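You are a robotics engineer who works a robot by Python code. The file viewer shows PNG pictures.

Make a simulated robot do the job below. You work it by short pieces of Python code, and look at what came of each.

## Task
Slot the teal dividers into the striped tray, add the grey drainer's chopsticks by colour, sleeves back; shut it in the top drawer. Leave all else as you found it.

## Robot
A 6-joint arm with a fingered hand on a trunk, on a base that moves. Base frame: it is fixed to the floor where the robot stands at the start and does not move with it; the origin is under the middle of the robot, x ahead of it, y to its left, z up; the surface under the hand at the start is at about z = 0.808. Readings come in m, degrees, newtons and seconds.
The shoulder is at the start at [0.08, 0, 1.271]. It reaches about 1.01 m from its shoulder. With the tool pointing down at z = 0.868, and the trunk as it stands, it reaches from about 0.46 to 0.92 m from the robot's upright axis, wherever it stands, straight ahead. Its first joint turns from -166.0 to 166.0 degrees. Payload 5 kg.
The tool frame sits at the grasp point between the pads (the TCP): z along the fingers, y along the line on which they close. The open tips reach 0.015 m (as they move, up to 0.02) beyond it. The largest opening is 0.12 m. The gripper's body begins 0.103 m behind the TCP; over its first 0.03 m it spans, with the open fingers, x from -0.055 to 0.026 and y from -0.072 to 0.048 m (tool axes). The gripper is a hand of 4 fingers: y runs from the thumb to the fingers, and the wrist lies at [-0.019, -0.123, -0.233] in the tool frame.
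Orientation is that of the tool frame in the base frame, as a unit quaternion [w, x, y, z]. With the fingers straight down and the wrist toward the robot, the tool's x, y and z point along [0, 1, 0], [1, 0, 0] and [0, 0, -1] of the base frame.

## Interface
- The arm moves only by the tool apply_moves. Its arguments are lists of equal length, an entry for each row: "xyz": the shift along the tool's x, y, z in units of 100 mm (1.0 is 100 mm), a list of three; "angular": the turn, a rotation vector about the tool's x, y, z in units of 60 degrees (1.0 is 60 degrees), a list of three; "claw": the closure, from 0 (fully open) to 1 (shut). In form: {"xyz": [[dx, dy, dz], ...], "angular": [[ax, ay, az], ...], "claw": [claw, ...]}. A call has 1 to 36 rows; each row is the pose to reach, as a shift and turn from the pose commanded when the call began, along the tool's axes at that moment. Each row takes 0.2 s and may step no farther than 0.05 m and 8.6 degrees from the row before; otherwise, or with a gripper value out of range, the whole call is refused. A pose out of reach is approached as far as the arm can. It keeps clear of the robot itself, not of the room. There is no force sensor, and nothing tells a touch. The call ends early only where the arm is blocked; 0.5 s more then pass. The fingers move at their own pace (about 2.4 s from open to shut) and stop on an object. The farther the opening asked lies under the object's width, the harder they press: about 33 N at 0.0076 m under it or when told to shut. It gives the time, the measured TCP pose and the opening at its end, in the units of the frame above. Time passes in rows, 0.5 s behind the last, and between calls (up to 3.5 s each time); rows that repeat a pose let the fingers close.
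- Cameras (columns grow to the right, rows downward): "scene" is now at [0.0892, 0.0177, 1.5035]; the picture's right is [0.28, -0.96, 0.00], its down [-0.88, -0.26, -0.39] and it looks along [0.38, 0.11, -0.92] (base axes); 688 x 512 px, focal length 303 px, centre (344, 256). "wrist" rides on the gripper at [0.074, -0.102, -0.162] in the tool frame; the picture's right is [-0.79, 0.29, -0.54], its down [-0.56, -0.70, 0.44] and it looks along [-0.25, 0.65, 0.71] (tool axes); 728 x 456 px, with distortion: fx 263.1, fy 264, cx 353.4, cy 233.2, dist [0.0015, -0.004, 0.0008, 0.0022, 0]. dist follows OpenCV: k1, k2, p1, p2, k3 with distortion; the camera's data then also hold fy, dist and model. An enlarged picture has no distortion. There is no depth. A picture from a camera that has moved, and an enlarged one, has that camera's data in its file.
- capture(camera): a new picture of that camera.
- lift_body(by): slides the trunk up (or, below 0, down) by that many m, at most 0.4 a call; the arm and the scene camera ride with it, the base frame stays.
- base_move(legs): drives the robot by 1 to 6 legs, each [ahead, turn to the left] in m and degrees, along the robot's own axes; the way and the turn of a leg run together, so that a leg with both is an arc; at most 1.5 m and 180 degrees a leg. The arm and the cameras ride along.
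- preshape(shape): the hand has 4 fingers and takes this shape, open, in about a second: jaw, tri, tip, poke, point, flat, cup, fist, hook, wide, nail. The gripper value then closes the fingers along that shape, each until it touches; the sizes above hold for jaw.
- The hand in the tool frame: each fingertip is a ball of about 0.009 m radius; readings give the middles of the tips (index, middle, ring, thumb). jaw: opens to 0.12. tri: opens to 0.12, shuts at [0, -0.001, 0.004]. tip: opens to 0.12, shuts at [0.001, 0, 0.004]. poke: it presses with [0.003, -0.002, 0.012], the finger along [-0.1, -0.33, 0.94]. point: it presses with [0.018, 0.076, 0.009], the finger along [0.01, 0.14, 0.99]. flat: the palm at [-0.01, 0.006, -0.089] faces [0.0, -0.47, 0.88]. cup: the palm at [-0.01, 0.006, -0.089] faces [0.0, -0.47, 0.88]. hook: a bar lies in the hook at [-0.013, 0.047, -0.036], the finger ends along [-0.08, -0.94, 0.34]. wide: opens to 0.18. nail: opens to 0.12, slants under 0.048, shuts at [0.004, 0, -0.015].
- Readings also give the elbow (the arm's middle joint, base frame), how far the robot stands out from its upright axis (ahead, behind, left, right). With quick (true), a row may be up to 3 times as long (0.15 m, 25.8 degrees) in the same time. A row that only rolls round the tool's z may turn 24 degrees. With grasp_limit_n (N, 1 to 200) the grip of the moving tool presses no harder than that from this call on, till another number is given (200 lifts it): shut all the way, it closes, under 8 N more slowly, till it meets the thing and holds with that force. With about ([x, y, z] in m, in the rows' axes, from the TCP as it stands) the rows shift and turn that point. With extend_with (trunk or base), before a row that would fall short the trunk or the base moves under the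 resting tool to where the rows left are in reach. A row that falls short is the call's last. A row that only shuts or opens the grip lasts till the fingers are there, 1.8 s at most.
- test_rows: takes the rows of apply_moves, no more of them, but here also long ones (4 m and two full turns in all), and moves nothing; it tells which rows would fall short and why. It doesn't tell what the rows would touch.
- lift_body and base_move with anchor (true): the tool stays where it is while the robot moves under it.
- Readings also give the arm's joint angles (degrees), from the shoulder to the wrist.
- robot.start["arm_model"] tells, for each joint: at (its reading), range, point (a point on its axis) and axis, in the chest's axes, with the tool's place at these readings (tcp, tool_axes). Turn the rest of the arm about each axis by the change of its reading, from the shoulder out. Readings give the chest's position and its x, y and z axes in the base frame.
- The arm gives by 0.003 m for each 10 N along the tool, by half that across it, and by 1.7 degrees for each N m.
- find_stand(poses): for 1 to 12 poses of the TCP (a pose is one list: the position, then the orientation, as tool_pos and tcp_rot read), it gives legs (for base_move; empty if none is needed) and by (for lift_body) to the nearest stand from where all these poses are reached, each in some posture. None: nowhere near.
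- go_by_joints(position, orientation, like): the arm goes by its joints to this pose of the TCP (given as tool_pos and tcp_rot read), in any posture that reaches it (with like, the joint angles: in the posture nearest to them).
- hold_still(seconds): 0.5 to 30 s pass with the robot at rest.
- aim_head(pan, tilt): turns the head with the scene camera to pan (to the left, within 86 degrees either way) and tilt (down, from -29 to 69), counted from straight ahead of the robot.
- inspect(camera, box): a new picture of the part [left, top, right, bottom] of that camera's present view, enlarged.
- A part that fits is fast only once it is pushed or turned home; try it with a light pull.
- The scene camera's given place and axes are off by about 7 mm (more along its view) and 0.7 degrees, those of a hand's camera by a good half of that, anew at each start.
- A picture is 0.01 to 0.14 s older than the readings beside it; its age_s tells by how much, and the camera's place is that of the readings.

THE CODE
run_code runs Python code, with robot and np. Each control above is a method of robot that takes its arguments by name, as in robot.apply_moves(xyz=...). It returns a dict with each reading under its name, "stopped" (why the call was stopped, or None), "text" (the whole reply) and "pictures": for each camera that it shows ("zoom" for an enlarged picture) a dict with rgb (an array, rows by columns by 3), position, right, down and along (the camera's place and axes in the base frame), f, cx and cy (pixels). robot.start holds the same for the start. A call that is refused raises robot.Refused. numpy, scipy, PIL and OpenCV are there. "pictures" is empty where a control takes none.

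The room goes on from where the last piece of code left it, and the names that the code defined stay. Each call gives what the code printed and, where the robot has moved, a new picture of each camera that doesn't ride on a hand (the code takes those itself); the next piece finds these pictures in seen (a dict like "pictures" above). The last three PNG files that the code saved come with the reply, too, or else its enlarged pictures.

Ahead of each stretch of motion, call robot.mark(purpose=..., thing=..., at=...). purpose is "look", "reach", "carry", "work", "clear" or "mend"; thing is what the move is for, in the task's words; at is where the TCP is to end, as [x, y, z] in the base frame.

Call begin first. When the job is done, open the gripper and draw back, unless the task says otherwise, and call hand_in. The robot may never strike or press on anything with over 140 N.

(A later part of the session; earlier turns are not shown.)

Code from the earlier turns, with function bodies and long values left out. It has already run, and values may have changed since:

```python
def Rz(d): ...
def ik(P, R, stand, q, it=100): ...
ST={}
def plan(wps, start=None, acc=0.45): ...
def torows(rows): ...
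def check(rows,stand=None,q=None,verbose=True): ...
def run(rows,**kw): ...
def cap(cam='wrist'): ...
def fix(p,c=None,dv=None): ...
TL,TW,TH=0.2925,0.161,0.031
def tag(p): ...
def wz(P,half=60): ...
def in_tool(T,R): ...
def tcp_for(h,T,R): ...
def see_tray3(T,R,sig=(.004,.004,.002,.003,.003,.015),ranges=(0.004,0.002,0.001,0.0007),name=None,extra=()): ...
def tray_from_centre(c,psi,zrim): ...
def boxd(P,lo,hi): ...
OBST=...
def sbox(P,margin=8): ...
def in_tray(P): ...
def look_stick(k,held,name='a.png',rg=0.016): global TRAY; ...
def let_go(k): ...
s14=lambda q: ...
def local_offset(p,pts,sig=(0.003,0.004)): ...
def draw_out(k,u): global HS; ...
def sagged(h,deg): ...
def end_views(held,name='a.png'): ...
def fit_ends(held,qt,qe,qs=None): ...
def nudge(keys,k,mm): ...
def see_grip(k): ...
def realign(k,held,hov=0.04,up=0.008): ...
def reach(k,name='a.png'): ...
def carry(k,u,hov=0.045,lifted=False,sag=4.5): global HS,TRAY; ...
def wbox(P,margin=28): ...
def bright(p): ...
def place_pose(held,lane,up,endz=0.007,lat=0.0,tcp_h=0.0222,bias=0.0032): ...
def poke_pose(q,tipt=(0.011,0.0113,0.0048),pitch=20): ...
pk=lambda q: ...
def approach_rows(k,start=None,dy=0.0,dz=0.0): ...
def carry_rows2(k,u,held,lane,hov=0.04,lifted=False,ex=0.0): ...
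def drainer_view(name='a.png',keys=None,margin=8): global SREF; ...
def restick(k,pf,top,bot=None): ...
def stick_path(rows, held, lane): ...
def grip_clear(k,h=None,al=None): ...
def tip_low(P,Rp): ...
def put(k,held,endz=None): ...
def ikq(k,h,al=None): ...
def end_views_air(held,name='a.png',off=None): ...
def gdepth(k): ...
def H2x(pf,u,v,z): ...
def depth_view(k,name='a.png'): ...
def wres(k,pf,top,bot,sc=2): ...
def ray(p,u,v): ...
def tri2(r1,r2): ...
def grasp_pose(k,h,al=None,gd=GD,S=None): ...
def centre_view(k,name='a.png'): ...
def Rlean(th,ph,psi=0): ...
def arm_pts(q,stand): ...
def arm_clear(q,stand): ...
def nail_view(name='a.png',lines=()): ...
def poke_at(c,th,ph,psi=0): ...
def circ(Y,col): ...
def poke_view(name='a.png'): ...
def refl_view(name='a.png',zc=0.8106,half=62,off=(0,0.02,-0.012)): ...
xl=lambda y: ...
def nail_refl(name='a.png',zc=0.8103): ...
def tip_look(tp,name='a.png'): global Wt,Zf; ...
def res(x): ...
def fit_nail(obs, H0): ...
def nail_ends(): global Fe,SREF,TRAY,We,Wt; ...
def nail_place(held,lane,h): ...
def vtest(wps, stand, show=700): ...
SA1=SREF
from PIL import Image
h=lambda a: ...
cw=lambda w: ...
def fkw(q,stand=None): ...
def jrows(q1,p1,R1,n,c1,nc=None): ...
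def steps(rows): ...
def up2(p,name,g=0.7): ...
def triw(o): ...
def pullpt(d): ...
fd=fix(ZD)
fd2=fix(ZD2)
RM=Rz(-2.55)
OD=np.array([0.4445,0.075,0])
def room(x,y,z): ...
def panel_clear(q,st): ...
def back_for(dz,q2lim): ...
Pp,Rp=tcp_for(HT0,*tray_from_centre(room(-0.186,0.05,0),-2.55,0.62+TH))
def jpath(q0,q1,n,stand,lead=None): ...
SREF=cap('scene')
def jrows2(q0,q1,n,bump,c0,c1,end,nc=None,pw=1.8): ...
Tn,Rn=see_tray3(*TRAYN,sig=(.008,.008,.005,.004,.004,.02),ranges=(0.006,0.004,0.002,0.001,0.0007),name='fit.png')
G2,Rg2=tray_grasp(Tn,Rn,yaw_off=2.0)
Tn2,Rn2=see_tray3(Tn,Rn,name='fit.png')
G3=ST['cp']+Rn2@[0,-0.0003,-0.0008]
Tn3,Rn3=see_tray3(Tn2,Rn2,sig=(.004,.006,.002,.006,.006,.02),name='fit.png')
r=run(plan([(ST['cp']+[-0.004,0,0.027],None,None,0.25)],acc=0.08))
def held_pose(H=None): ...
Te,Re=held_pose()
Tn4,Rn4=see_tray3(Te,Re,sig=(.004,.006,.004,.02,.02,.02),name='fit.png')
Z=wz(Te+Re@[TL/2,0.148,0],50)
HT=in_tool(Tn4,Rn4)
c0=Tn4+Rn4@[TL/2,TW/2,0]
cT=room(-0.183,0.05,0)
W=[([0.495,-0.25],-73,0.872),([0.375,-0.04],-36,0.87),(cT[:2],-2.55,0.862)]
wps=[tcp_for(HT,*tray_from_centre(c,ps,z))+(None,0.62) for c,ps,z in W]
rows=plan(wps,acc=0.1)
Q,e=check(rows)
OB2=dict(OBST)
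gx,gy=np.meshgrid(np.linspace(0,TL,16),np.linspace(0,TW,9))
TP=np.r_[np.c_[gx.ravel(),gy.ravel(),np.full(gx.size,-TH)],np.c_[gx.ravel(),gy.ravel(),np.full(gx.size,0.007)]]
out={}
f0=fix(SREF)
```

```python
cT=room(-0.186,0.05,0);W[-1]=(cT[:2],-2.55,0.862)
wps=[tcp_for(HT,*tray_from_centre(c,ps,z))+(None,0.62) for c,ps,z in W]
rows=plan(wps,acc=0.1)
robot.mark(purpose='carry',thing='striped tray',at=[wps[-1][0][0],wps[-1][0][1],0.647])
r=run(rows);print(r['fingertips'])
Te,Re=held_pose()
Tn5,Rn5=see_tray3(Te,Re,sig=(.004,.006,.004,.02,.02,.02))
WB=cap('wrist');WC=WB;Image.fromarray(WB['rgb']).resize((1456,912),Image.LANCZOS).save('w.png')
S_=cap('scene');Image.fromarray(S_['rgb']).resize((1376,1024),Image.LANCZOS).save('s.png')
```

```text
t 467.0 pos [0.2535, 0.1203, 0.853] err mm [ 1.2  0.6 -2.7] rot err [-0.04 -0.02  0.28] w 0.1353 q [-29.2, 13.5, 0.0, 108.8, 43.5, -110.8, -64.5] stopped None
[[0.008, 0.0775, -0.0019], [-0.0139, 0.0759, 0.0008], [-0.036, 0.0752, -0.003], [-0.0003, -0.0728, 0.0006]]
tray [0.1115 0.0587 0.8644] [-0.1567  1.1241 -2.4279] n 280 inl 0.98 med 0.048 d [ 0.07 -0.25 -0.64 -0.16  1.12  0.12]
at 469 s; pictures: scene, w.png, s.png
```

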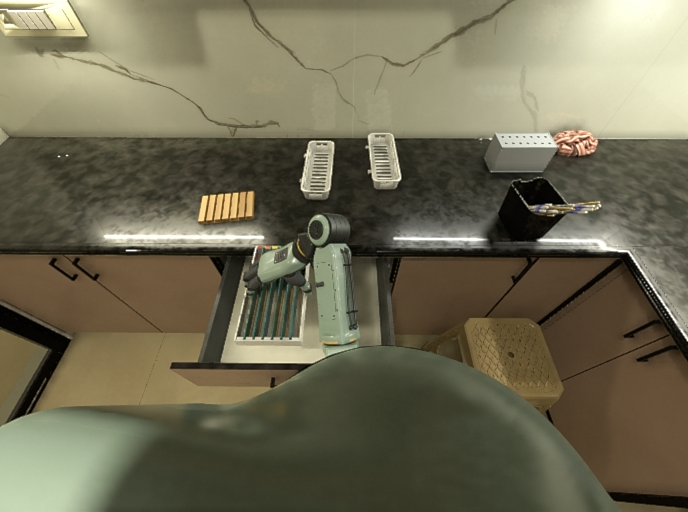

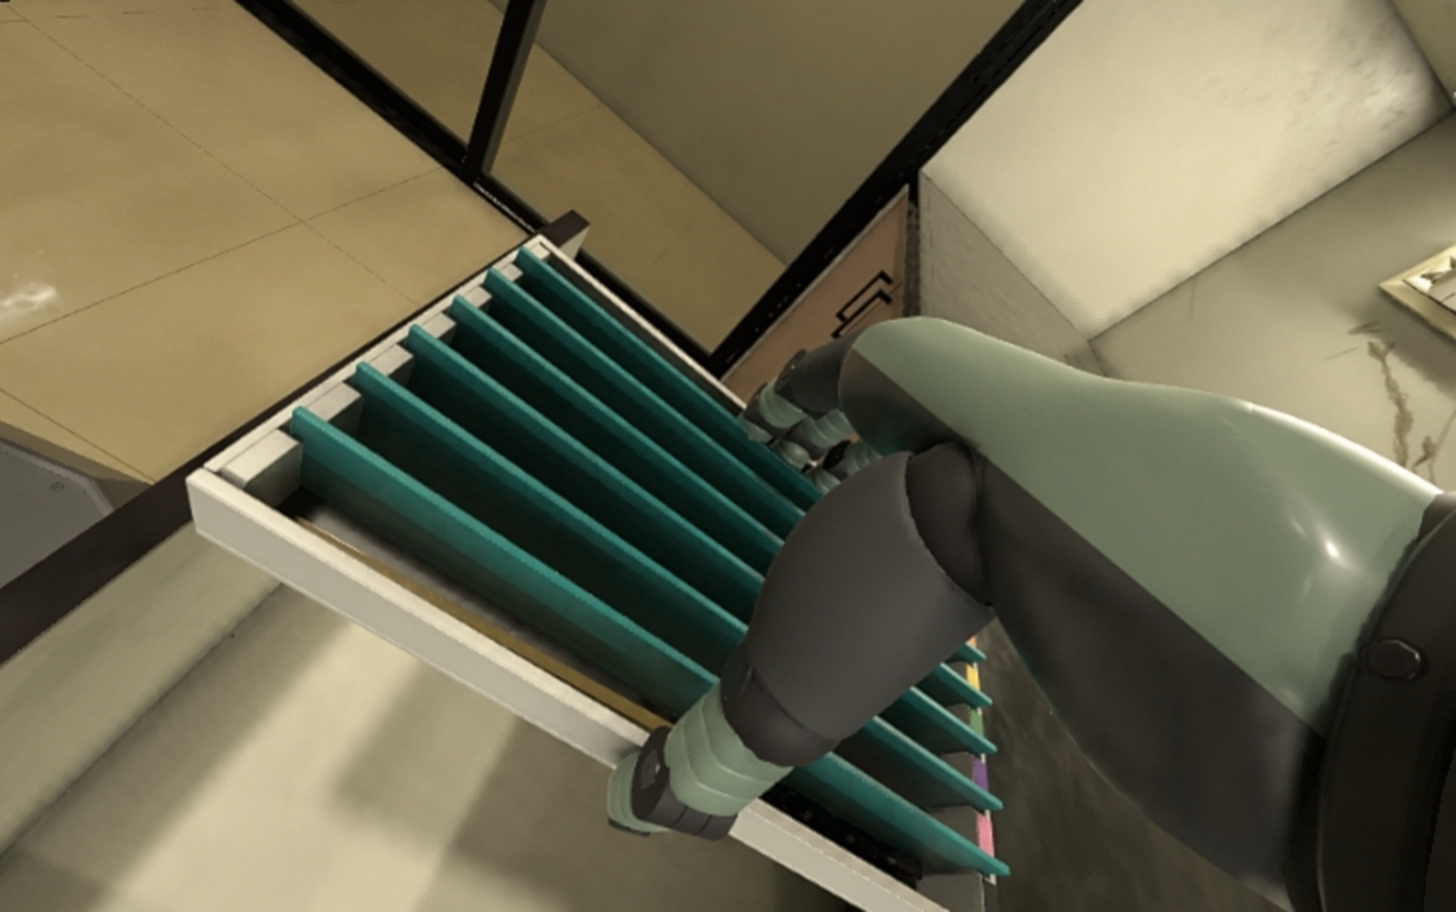

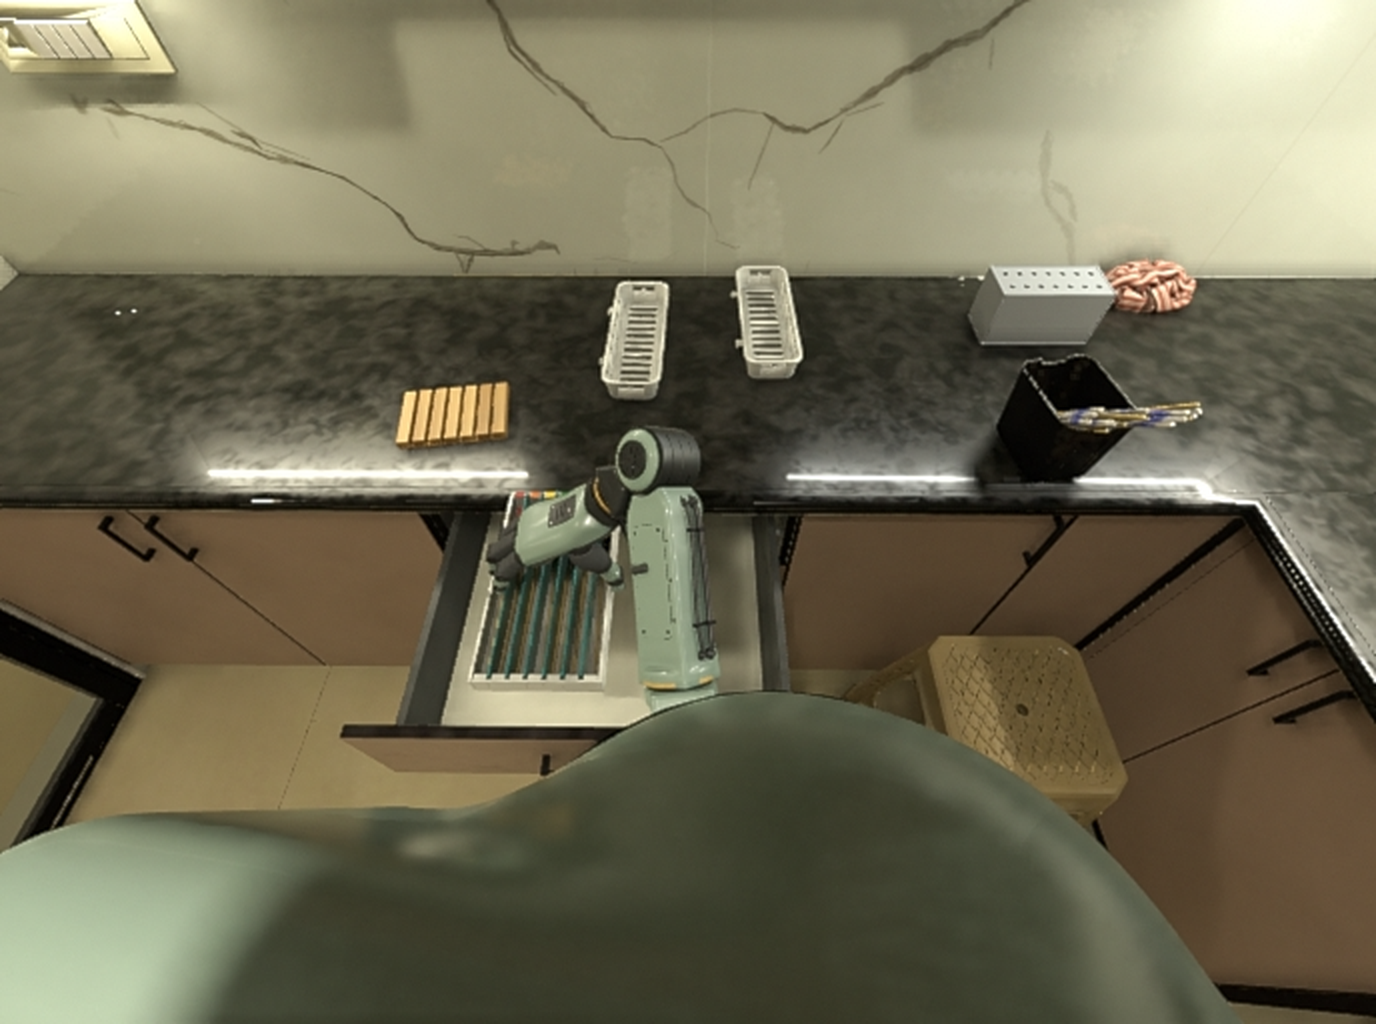

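```python
WCt=fix(tag(dict(WC)))
rm=lambda P:((np.array(P)-OD)@RM).round(4)
zt=0.772+0.0027
for uv in [(2,662),(185,526),(588,227)]: print('inner',rm(H2x(WCt,*uv,zt)))
for uv in [(2,588),(150,487),(573,209)]: print('outer',rm(H2x(WCt,*uv,zt)))
for uv in [(2,853),(278,588)]:
    for z in (0.61,0.62,0.63): print('floor/front',rm(H2x(WCt,*uv,z)))
print('tray front',rm(Tn5),rm(Tn5+Rn5@[0,TW,-TH]),'back',rm(Tn5+Rn5@[TL,0,0]),rm(Tn5+Rn5@[TL,TW,-TH]))
# floor height from the left floor edge, seen from two stands
f0=fix(SREF)
for z in (0.60,0.61,0.62,0.63,0.64):
    print(z,rm(H2x(fd,486,697,z)),rm(H2x(f0,443,724,z)),rm(H2x(f0,491,515,z)),'|',rm(H2x(fd2,738,703,z)),rm(H2x(f0,761,690,z)))
```

```text
inner [-0.3589 -0.0685  0.7747]
inner [-0.3576 -0.0149  0.7747]
inner [-0.3553  0.303   0.7747]
outer [-0.3756 -0.0536  0.7747]
outer [-0.3754 -0.0096  0.7747]
outer [-0.3727  0.3092  0.7747]
floor/front [-0.3596 -0.1184  0.61  ]
floor/front [-0.3573 -0.1174  0.62  ]
floor/front [-0.355  -0.1164  0.63  ]
floor/front [-0.3577  0.0246  0.61  ]
floor/front [-0.3554  0.022   0.62  ]
floor/front [-0.3532  0.0195  0.63  ]
tray front [-0.332  -0.0311  0.8644] [-0.3329  0.1299  0.833 ] back [-0.0395 -0.0304  0.8587] [-0.0405  0.1305  0.8273]
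0.6 [0.0059 0.2605 0.6   ] [-0.302   0.2543  0.6   ] [0.1032 0.2601 0.6   ] | [ 0.0066 -0.2573  0.6   ] [-0.2427 -0.2499  0.6   ]
0.61 [-0.008   0.2551  0.61  ] [-0.3049  0.2503  0.61  ] [0.0961 0.256  0.61  ] | [-0.0074 -0.2544  0.61  ] [-0.2463 -0.2488  0.61  ]
0.62 [-0.022   0.2498  0.62  ] [-0.3079  0.2462  0.62  ] [0.0889 0.2519 0.62  ] | [-0.0214 -0.2514  0.62  ] [-0.2499 -0.2476  0.62  ]
0.63 [-0.036   0.2444  0.63  ] [-0.3108  0.2422  0.63  ] [0.0818 0.2478 0.63  ] | [-0.0354 -0.2484  0.63  ] [-0.2534 -0.2465  0.63  ]
0.64 [-0.05    0.2391  0.64  ] [-0.3138  0.2382  0.64  ] [0.0747 0.2437 0.64  ] | [-0.0494 -0.2454  0.64  ] [-0.257  -0.2453  0.64  ]
at 469 s; pictures: none, as the robot has not moved
```

```python
hi=fix(SA1 if SA1.get('cam')=='s' else dict(SA1,cam='s'));hi=dict(hi,position=hi['position']+[0.0018,-0.0007,0.0212])
for z in (0.61,0.62,0.63,0.64):
    print(z,rm(H2x(fd2,300,277,z))[0]-0.115,rm(H2x(hi,720,569,z))[0])
HT=in_tool(Tn5,Rn5)
def tpose(zrim,x=-0.188): return tcp_for(HT,*tray_from_centre(room(x,0.05,0),-2.55,zrim))
rows=plan([tpose(0.80)+(None,0.4),tpose(0.685)+(None,0.45)],acc=0.1);Q,e=check(rows)
t=robot.test_rows(**torows(rows))['text'];print(t[:100])
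if t.startswith('every'):
    r=run(rows);print(r['fingertips'])
    Te,Re=held_pose()
    Tn6,Rn6=see_tray3(Te,Re,sig=(.004,.006,.004,.02,.02,.02))
    WD=cap('wrist');Image.fromarray(WD['rgb']).resize((1456,912),Image.LANCZOS).save('w.png')
    S_=cap('scene');Image.fromarray(S_['rgb']).resize((1376,1024),Image.LANCZOS).save('s.png')
```

```text
0.61 0.13990000000000002 0.13
0.62 0.1216 0.1198
0.63 0.10329999999999999 0.1096
0.64 0.085 0.0995
rows 12 maxerr 0.0000 maxstep [0. 1. 0. 3. 1. 3. 2.] min [ -29.    7.    0.   87.   40. -111.  -84.] max [-29.  14.   0. 109.  44. -88. -64.] end [-29.   7.   0.  87.  40. -88. -84.]
every row is in reach
fingertips at the last pose, as now bent (base frame): [[0.244, 0.198, 0.686],
t 473.9 pos [0.2524, 0.1202, 0.6766] err mm [ 2.   0.1 -2.5] rot err [0.42 0.18 0.5 ] w 0.1352 q [-29.3, 7.9, 0.0, 85.8, 40.4, -88.4, -84.2] stopped None
[[0.008, 0.0775, -0.0019], [-0.0139, 0.0759, 0.0008], [-0.0356, 0.0762, -0.0031], [-0.0003, -0.0728, 0.0006]]
tray [0.1093 0.0594 0.6871] [-0.2856  0.1683 -2.7551] n 269 inl 0.91 med 0.084 d [ 0.39 -0.52  1.24 -0.29  0.17 -0.2 ]
at 476 s; pictures: scene, w.png, s.png
```

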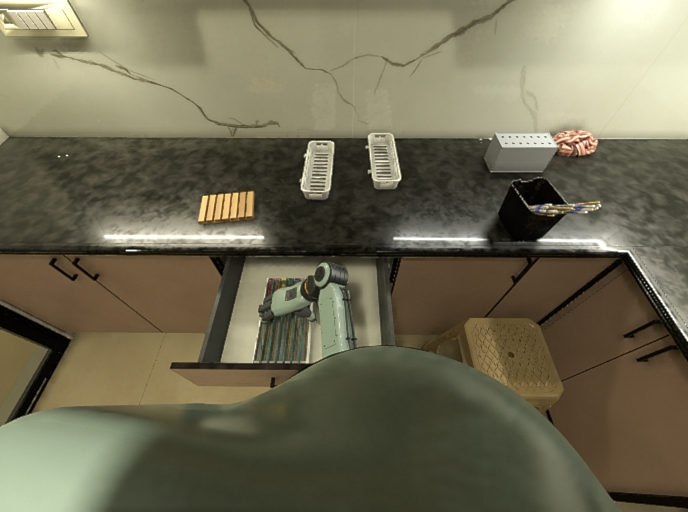

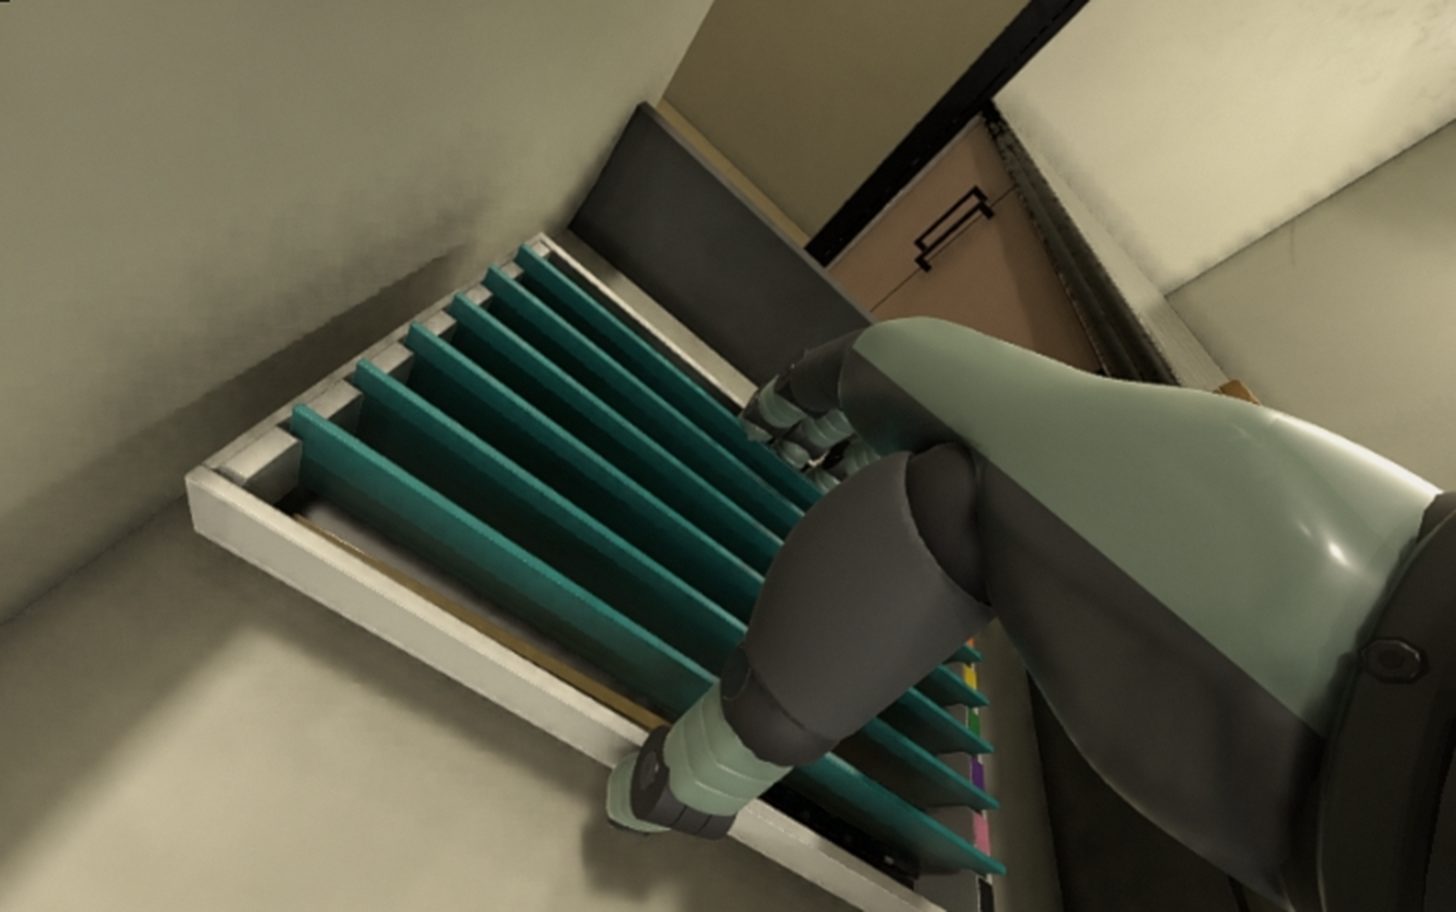

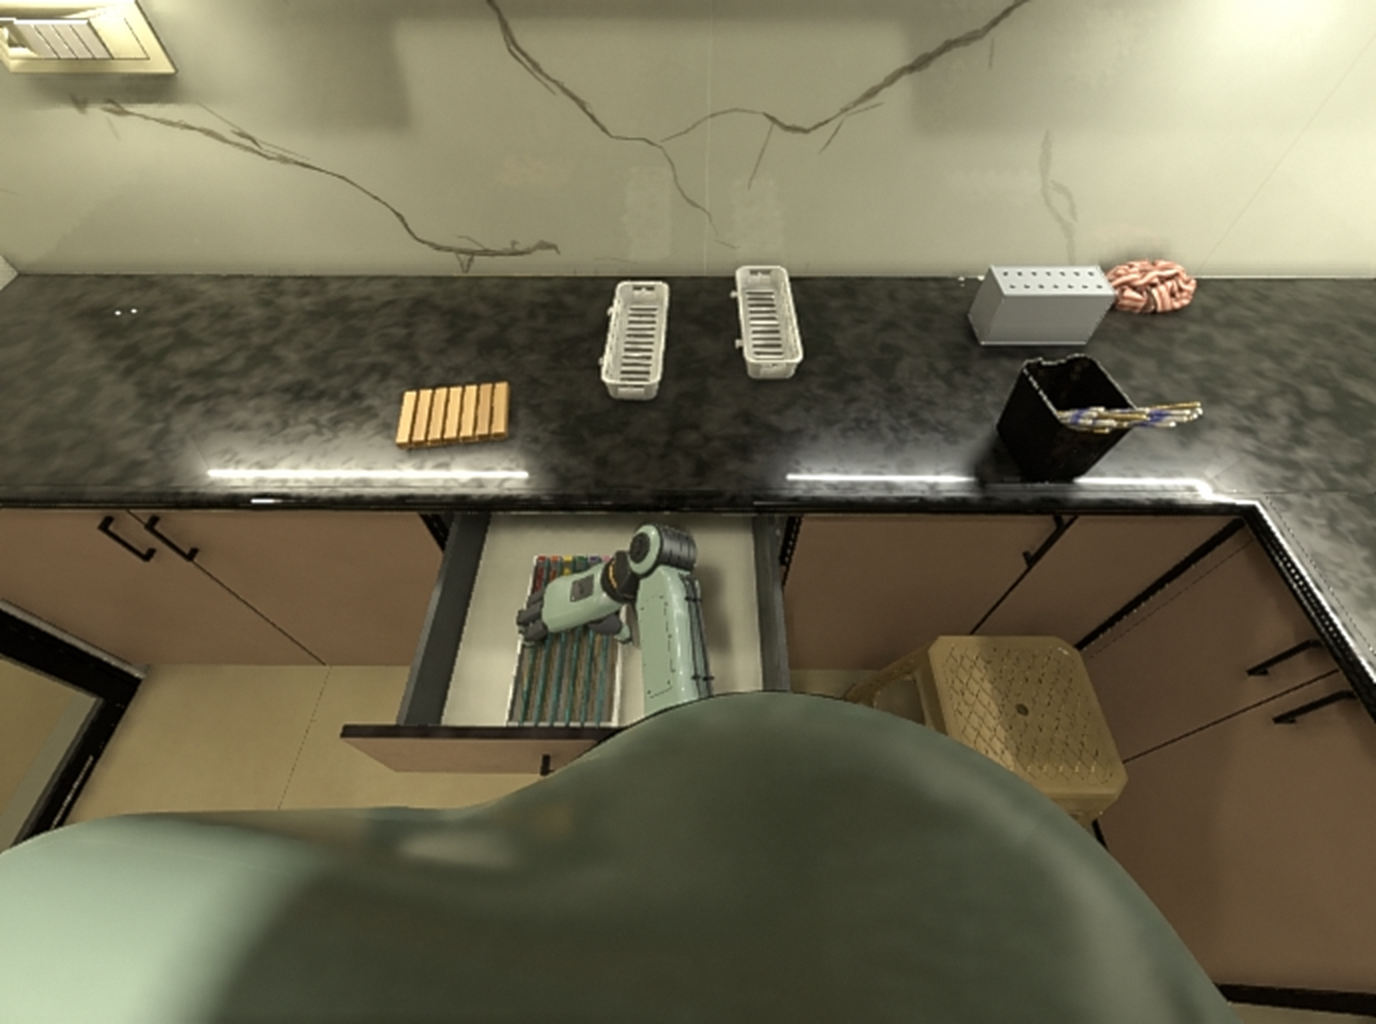

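```python
WDt=fix(WD);WCr=fix(WC)
for z in (0.612,0.618,0.624,0.63):
    print(z,'front',rm(H2x(WDt,2,625,z)),rm(H2x(WDt,186,510,z)),'was',rm(H2x(WCr,2,853,z)),rm(H2x(WCr,278,588,z)))
    print('    left',rm(H2x(WDt,566,228,z)),rm(H2x(WDt,757,385,z)),'scene',rm(H2x(f0,443,724,z))[1],rm(H2x(f0,491,515,z))[1],'back',rm(H2x(WDt,1027,680,z)),rm(H2x(WDt,1061,905,z)),'scene',rm(H2x(fd2,300,277,z))[0]-0.115)
print('tray bottom (reported frame)',(Tn6+Rn6@[TL/2,TW/2,-TH])[2]+ST['p'][2]-ST['cp'][2])
```

```text
0.612 front [-0.3573 -0.0599  0.612 ] [-0.3529 -0.013   0.612 ] was [-0.3552 -0.1153  0.612 ] [-0.3542  0.0261  0.612 ]
    left [-0.3573  0.2601  0.612 ] [-0.1812  0.264   0.612 ] scene 0.2495 0.2552 back [0.1328 0.1877 0.612 ] [0.1314 0.0394 0.612 ] scene 0.1362
0.618 front [-0.3549 -0.0604  0.618 ] [-0.3506 -0.0147  0.618 ] was [-0.3538 -0.1147  0.618 ] [-0.3528  0.0245  0.618 ]
    left [-0.3549  0.2509  0.618 ] [-0.1836  0.2547  0.618 ] scene 0.2471 0.2527 back [0.1218 0.1805 0.618 ] [0.1204 0.0362 0.618 ] scene 0.12519999999999998
0.624 front [-0.3525 -0.0609  0.624 ] [-0.3484 -0.0165  0.624 ] was [-0.3524 -0.1141  0.624 ] [-0.3515  0.0229  0.624 ]
    left [-0.3525  0.2417  0.624 ] [-0.186   0.2454  0.624 ] scene 0.2446 0.2503 back [0.1108 0.1733 0.624 ] [0.1095 0.033  0.624 ] scene 0.1143
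0.63 front [-0.3501 -0.0613  0.63  ] [-0.3461 -0.0182  0.63  ] was [-0.351  -0.1136  0.63  ] [-0.3501  0.0213  0.63  ]
    left [-0.3501  0.2324  0.63  ] [-0.1884  0.236   0.63  ] scene 0.2422 0.2478 back [0.0998 0.166  0.63  ] [0.0985 0.0298 0.63  ] scene 0.10329999999999999
tray bottom (reported frame) 0.6526943375491477
at 476 s; pictures: none, as the robot has not moved
```

```python
HT=in_tool(Tn6,Rn6)
zr=(Tn6+Rn6@[TL/2,TW/2,0])[2]
r=run(plan([tpose(zr-0.026,-0.184)+(None,0.3),tpose(zr-0.0335,-0.184)+(None,0.08)],acc=0.08));print(r['fingertips'])
Te,Re=held_pose()
Tn7,Rn7=see_tray3(Te,Re,sig=(.004,.006,.004,.02,.02,.02))
WE=cap('wrist');Image.fromarray(WE['rgb']).resize((1456,912),Image.LANCZOS).save('w.png')
Z=wz(Te+Re@[0.03,0,-TH],60);up2(Z,'zw.png',0.8)
```

```text
t 479.6 pos [0.2568, 0.1215, 0.646] err mm [2.7 1.  0.4] rot err [-0.09  0.14  0.17] w 0.1352 q [-29.5, 8.8, 0.0, 79.3, 40.4, -83.8, -87.8] stopped None
[[0.008, 0.0775, -0.0019], [-0.0139, 0.0759, 0.0008], [-0.0356, 0.0762, -0.0031], [-0.0003, -0.0728, 0.0006]]
tray [0.1133 0.0592 0.6515] [ 0.0124 -0.0851 -2.332 ] n 241 inl 0.93 med 0.050 d [-0.25  0.53 -1.02  0.01 -0.09  0.22]
at 482 s; pictures: scene, w.png, zw.png
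```

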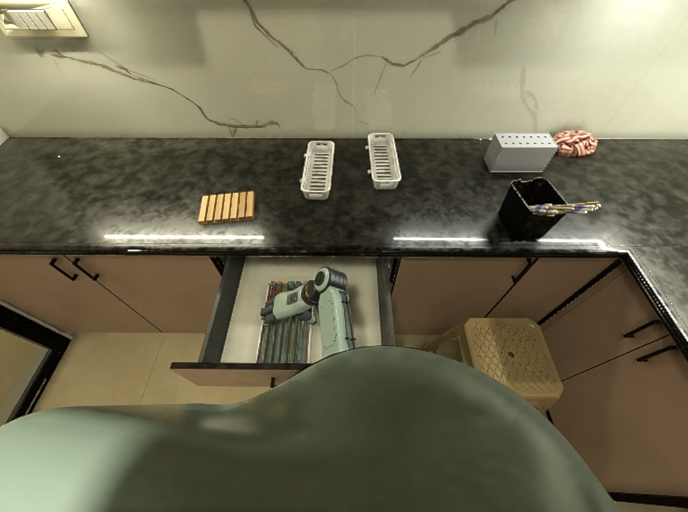

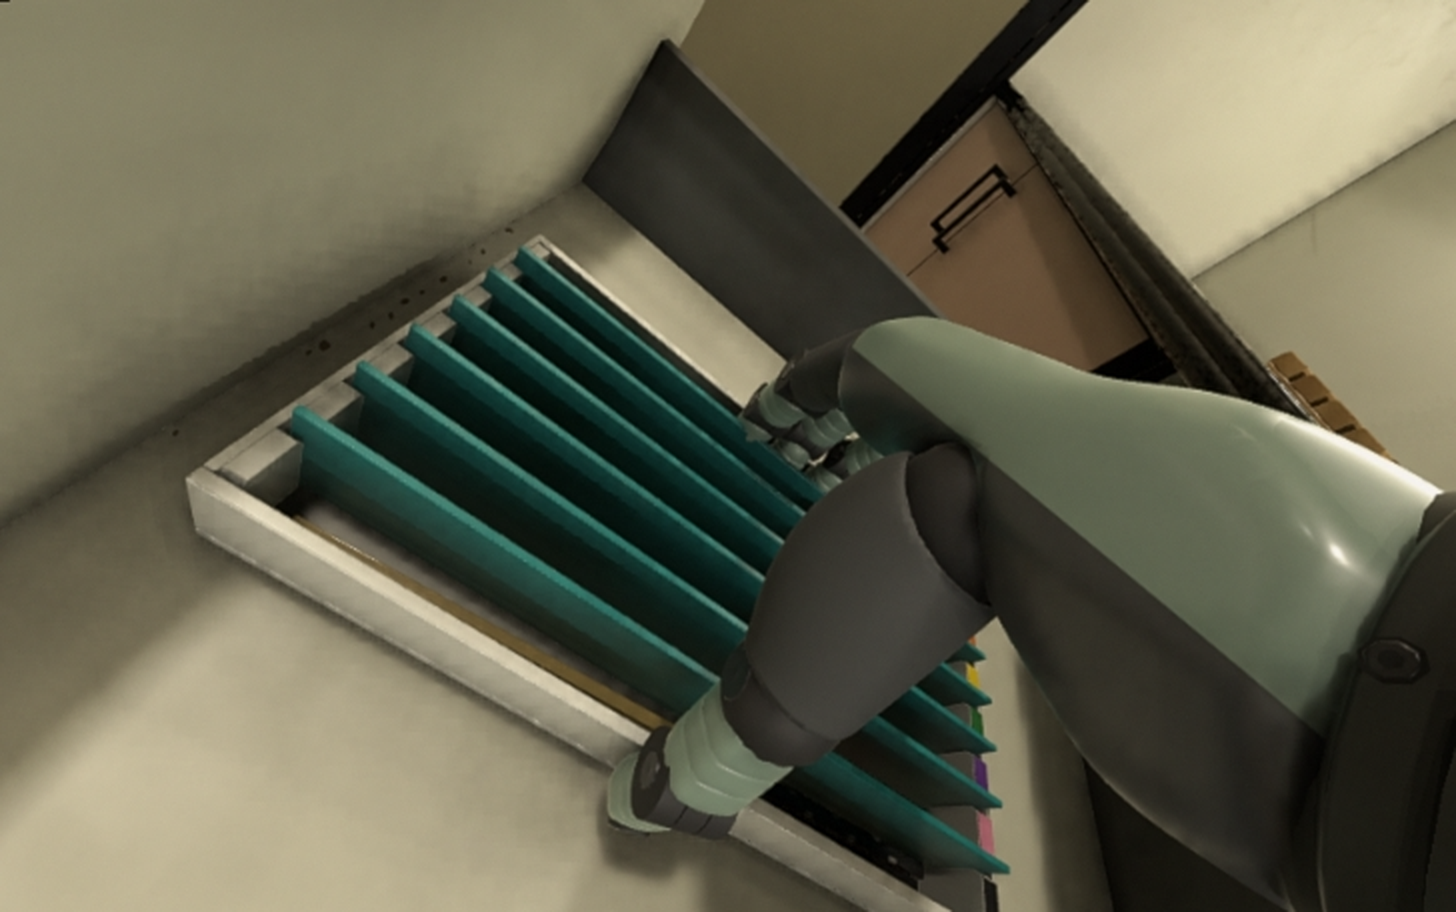

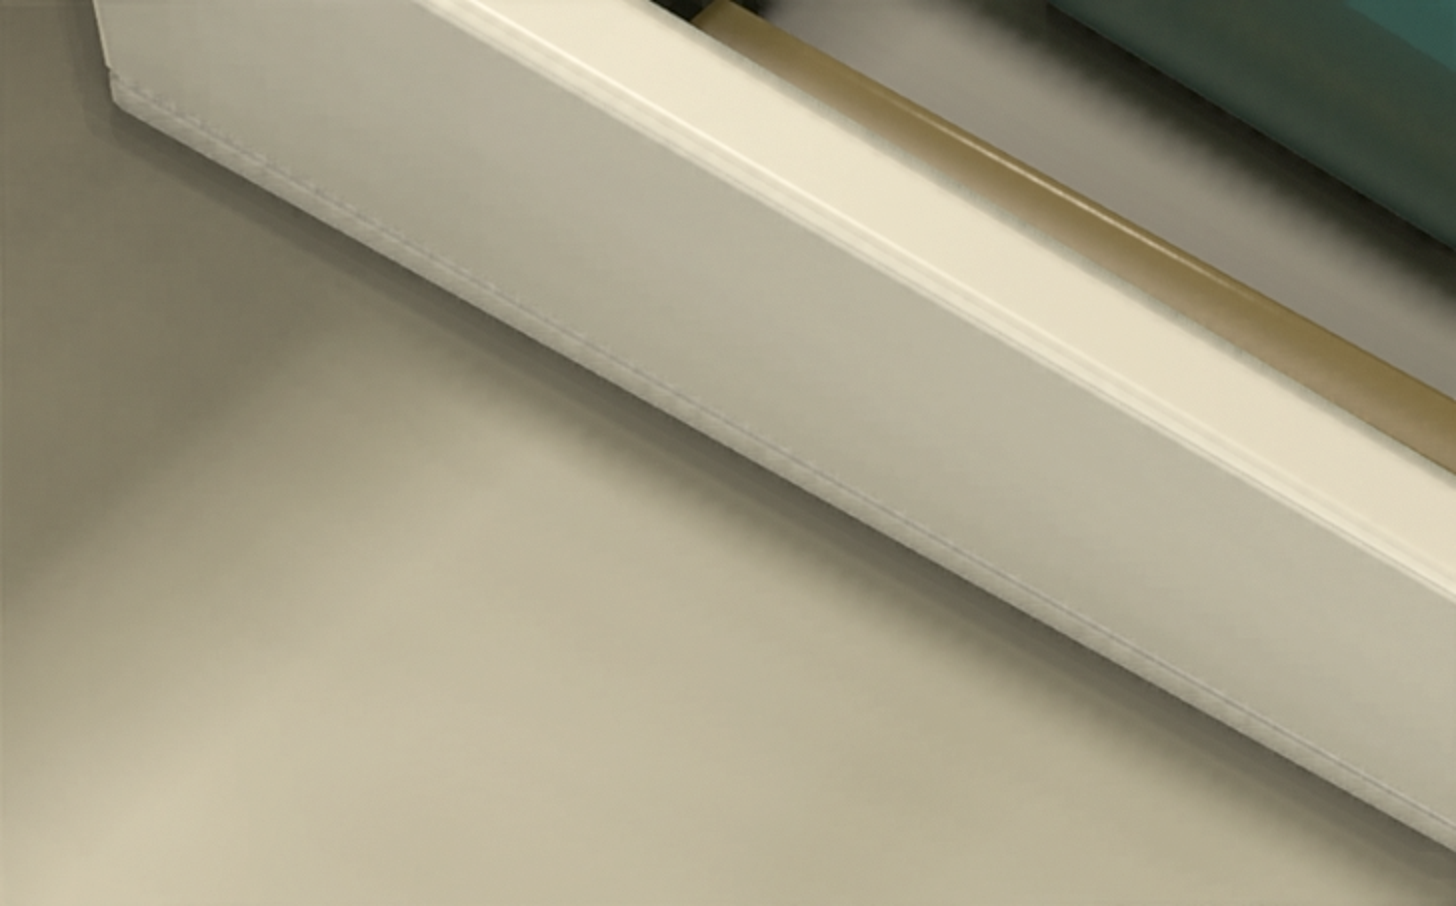

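```python
PR=ST['cp']+Rn7@[0,-0.001,0.0005]
robot.mark(purpose='clear',thing='striped tray',at=(PR+[0,0,0.2]).tolist())
r=run([(PR,ST['cR'],cw(0.148))]*2);print(r['fingertips'])
Tn8,Rn8=see_tray3(Tn7,Rn7,sig=(.004,.006,.004,.02,.02,.02))
print('tips in tray',((ST['cp']+np.array(r['fingertips'])@ST['cR'].T-Tn8)@Rn8).round(4))
for sx in (-0.53,-0.55):
  for zc in (1.0,1.04,1.08):
    for ph in (45,50,55):
        st=(sx,0.044,-2.55,zc);R_=Rlean(0,ph,-2.55)
        a,e1=ik(room(-0.374-0.018-0.025,-0.05,0.655),R_,st,np.array([0,-10,0,130,0,-30,0.]));b,e2=ik(room(-0.015,-0.05,0.655),R_,st,np.array([0,35,0,60,0,-15,0.]))
        print(sx,zc,ph,'%.3f %.3f'%(e1,e2),a.round(),b.round())
```

```text
t 482.5 pos [0.2546, 0.1224, 0.6449] err mm [ 0.6  2.9 -1.2] rot err [0.25 0.13 0.4 ] w 0.1402 q [-29.2, 8.8, 0.0, 79.1, 40.8, -83.9, -88.3] stopped None
[[0.0078, 0.0808, -0.0039], [-0.0138, 0.0791, -0.002], [-0.0357, 0.0782, -0.0044], [-0.0002, -0.0754, -0.0017]]
tray [0.1131 0.0585 0.6533] [-0.4659 -0.0424 -2.3664] n 243 inl 0.99 med 0.048 d [-0.13 -0.79  1.   -0.48  0.04 -0.03]
tips in tray [[ 0.1278  0.1468  0.0027]
 [ 0.1494  0.1459  0.0013]
 [ 0.1713  0.1455  0.0041]
 [ 0.141  -0.0085 -0.0105]]
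-0.53 1.0 45 0.000 0.000 [ -1. -18.   0. 138.  -2. -37.   2.] [ -0.  39.   0.  62.  -1. -19.   1.]
-0.53 1.0 50 0.000 0.000 [ -1. -21.   0. 135.  -3. -27.   3.] [ -0.  37.   0.  61.  -2. -11.   2.]
-0.53 1.0 55 0.000 0.000 [ -1. -22.   0. 132.  -4. -18.   4.] [-0. 37.  0. 58. -9. -3.  9.]
-0.53 1.04 45 0.000 0.000 [ -1. -21.   0. 132.  -3. -29.   2.] [ -0.  38.   0.  56.  -2. -12.   2.]
-0.53 1.04 50 0.000 0.000 [ -1. -22.   0. 129.  -4. -20.   4.] [-0. 38.  0. 54. -6. -4.  6.]
-0.53 1.04 55 0.000 0.000 [ -1. -23.   0. 126.  -7. -11.   7.] [-0. 37.  0. 50.  6.  4. -6.]
-0.53 1.08 45 0.000 0.000 [ -1. -22.   0. 126.  -3. -22.   3.] [-0. 39.  0. 47. -5. -5.  5.]
-0.53 1.08 50 0.000 0.000 [ -1. -23.   0. 123.  -6. -13.   6.] [-0. 39.  0. 44.  7.  4. -7.]
-0.53 1.08 55 0.000 0.000 [ -1. -24.   0. 120. -19.  -4.  19.] [-0. 40.  0. 39.  2. 13. -2.]
-0.55 1.0 45 0.000 0.000 [ -1. -15.   0. 135.  -2. -38.   2.] [ -1.  42.   0.  55.  -2. -16.   2.]
-0.55 1.0 50 0.000 0.000 [ -1. -18.   0. 133.  -3. -28.   3.] [-1. 41.  0. 54. -4. -8.  4.]
-0.55 1.0 55 0.000 0.000 [ -1. -19.   0. 130.  -4. -19.   4.] [ -1.  41.   0.  51.  45.   1. -45.]
-0.55 1.04 45 0.000 0.000 [ -1. -18.   0. 130.  -3. -30.   3.] [-1. 43.  0. 48. -3. -9.  3.]
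-0.55 1.04 50 0.000 0.000 [ -1. -19.   0. 127.  -4. -21.   4.] [ -1.  42.   0.  45. -43.  -1.  44.]
-0.55 1.04 55 0.000 0.000 [ -1. -20.   0. 124.  -7. -12.   7.] [-1. 42.  0. 41.  4.  9. -4.]
-0.55 1.08 45 0.000 0.001 [ -1. -19.   0. 124.  -4. -23.   3.] [ -0.  45.   0.  38. -50.  -1.  50.]
-0.55 1.08 50 0.000 0.000 [ -1. -20.   0. 121.  -6. -14.   6.] [-1. 45.  0. 33.  3.  9. -3.]
-0.55 1.08 55 0.000 0.000 [ -1. -21.   0. 118. -16.  -5.  16.] [-1. 48.  0. 24.  1. 21. -1.]
at 483 s; pictures: scene, 1072_zoom.png, 1073_zoom.png, 1074_zoom.png
```

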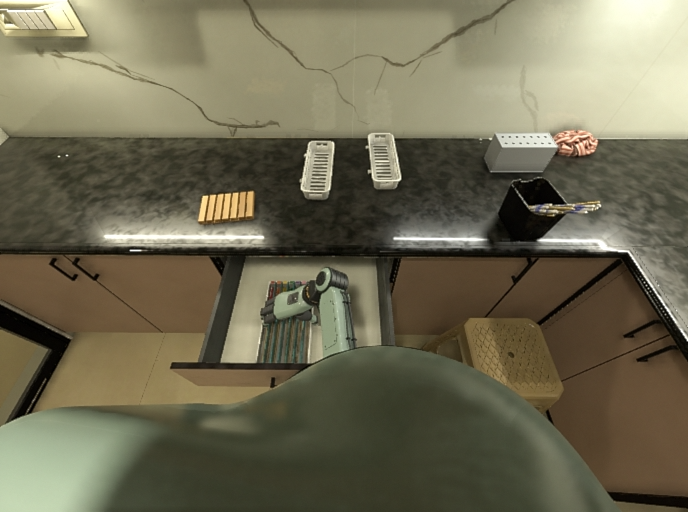

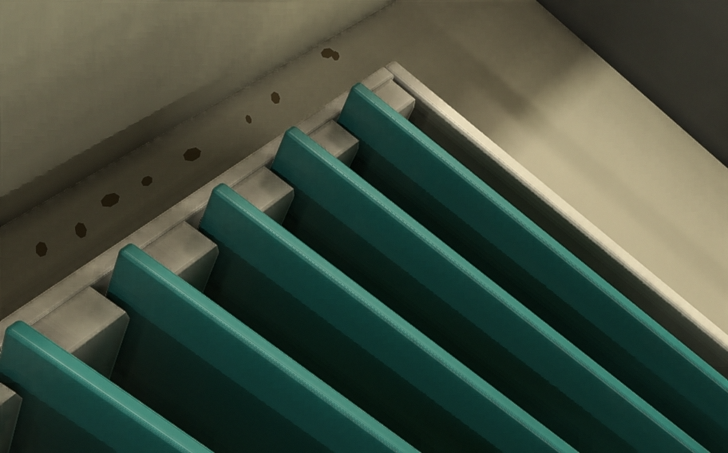

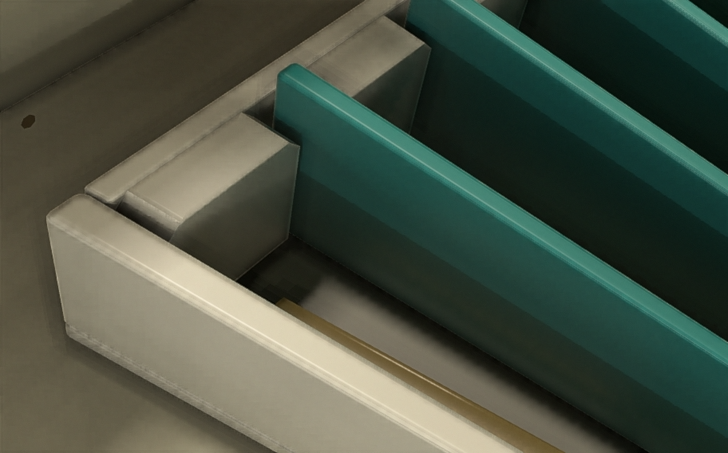

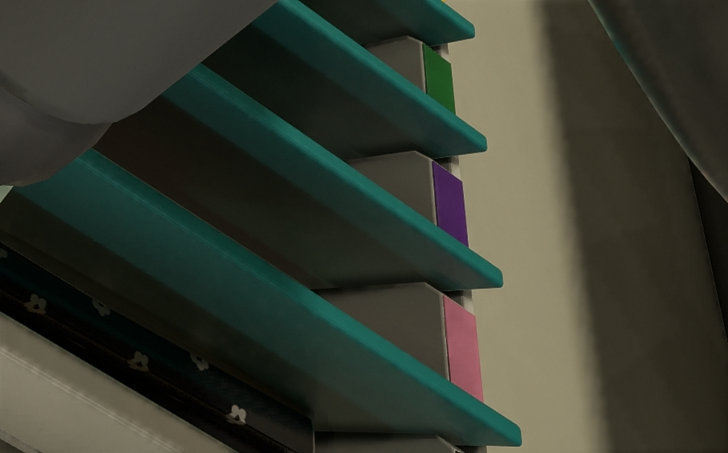

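```python
SA2=(-0.566,0.045,0.8,1.02)
RPU=Rlean(0,45,-2.55)
PC=room(-0.374-0.019-0.025,-0.107,0.678);PEND=room(-0.016,-0.107,0.680)
print(ik(PC,RPU,SA2,np.array([5,-10,0,130,-10,-30,10.])),ik(PEND,RPU,SA2,np.array([5,40,0,55,-10,-15,10.])))
s=ST['stand'];M_=Rz(s[2]-SA2[2])
PB=M_@(PC-[SA2[0],SA2[1],SA2[3]])+[s[0],s[1],s[3]];RB=M_@RPU;print(PB)
p0=ST['cp'].copy();R0=ST['cR'].copy()
from scipy.spatial.transform import Slerp,Rotation as Rot
sl=Slerp([0,1],Rot.from_matrix(np.array([R0,RB])))
wps=[(p0+[0,0,0.03],R0,cw(0.148),0.3),(p0+[0.005,-0.06,0.14],sl(0.22).as_matrix(),cw(0.10),1),(PB,RB,1.0,1)]
rows=plan(wps,acc=0.3);Q,e=check(rows);print(steps(rows),np.array([x[0] for x in rows]).round(3))
print(min(panel_clear(q,s) for q in Q))
t=robot.test_rows(**torows(rows))['text'];print(t[:300])
```

```text
(array([ 15.5651, -11.9548,   0.    , 132.9884,  18.7309, -40.7513, -16.1398]), 3.594829855540799e-07) (array([  8.1917,  46.297 ,   0.    ,  48.6864,  20.4506, -13.855 , -20.5865]), 7.475027848369694e-06)
[ 0.2676 -0.3241  0.9753]
rows 20 maxerr 0.0000 maxstep [4. 3. 0. 8. 4. 4. 6.] min [-29. -17.   0.  79.  19. -90. -88.] max [ 16.   9.   0. 138.  42. -41. -16.] end [ 16. -12.   0. 133.  19. -41. -16.]
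(np.float64(0.04103034401467248), 8.103612256499748) [[ 0.254  0.119  0.657]
 [ 0.254  0.119  0.671]
 [ 0.254  0.119  0.687]
 [ 0.255  0.111  0.715]
 [ 0.256  0.095  0.744]
 [ 0.258  0.077  0.767]
 [ 0.259  0.056  0.79 ]
 [ 0.26   0.032  0.813]
 [ 0.261  0.007  0.836]
 [ 0.262 -0.02   0.858]
 [ 0.263 -0.048  0.879]
 [ 0.264 -0.079  0.899]
 [ 0.265 -0.111  0.917]
 [ 0.266 -0.146  0.933]
 [ 0.266 -0.182  0.947]
 [ 0.267 -0.22   0.959]
 [ 0.267 -0.26   0.968]
 [ 0.267 -0.294  0.973]
 [ 0.268 -0.315  0.975]
 [ 0.268 -0.324  0.975]]
0.12329257711419053
every row is in reach
fingertips at the last pose, as now bent (base frame): [[0.322, -0.343, 1.032], [0.313, -0.363, 1.028], [0.301, -0.381, 1.031], [0.222, -0.299, 0.92]]
at 483 s; pictures: scene
```

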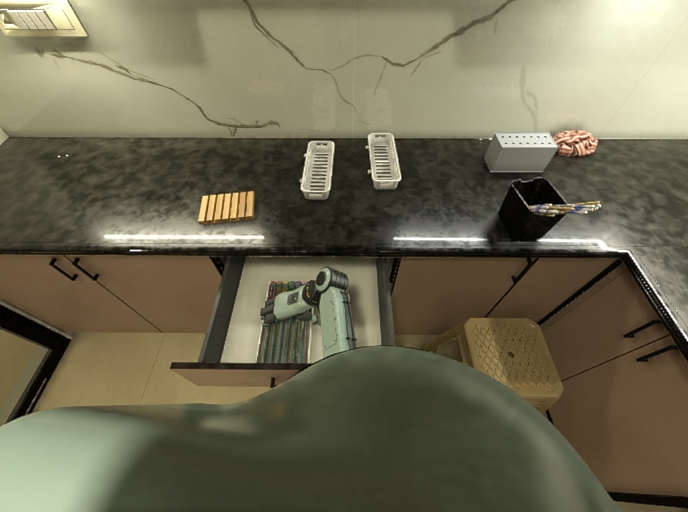

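```python
robot.mark(purpose='clear',thing='striped tray',at=PB.tolist())
r=run(rows)
SREF=cap('scene');SREF['cam']='s'
cs=[Tn8+Rn8@[x,y,z] for x in (0,TL) for y in (0,TW) for z in (0,-TH)]
ZT=sbox(cs,3);up2(ZT,'t0.png',0.75)
ZT1=sbox([Tn8+Rn8@[x,y,-0.01] for x in (TL-0.14,TL+0.01) for y in (0,TW)],2);up2(ZT1,'t1.png',0.65)
ZT2=sbox([Tn8+Rn8@[x,y,-0.01] for x in (0,0.15) for y in (0,TW)],2);up2(ZT2,'t2.png',0.65)
```

```text
t 487.1 pos [0.2697, -0.3232, 0.971] err mm [ 2.1  0.9 -4.3] rot err [ 0.53 -0.02  0.38] w 0.0 q [15.6, -11.8, 0.0, 132.3, 19.3, -40.6, -16.3] stopped None
at 487 s; pictures: scene, t0.png, t1.png, t2.png
```

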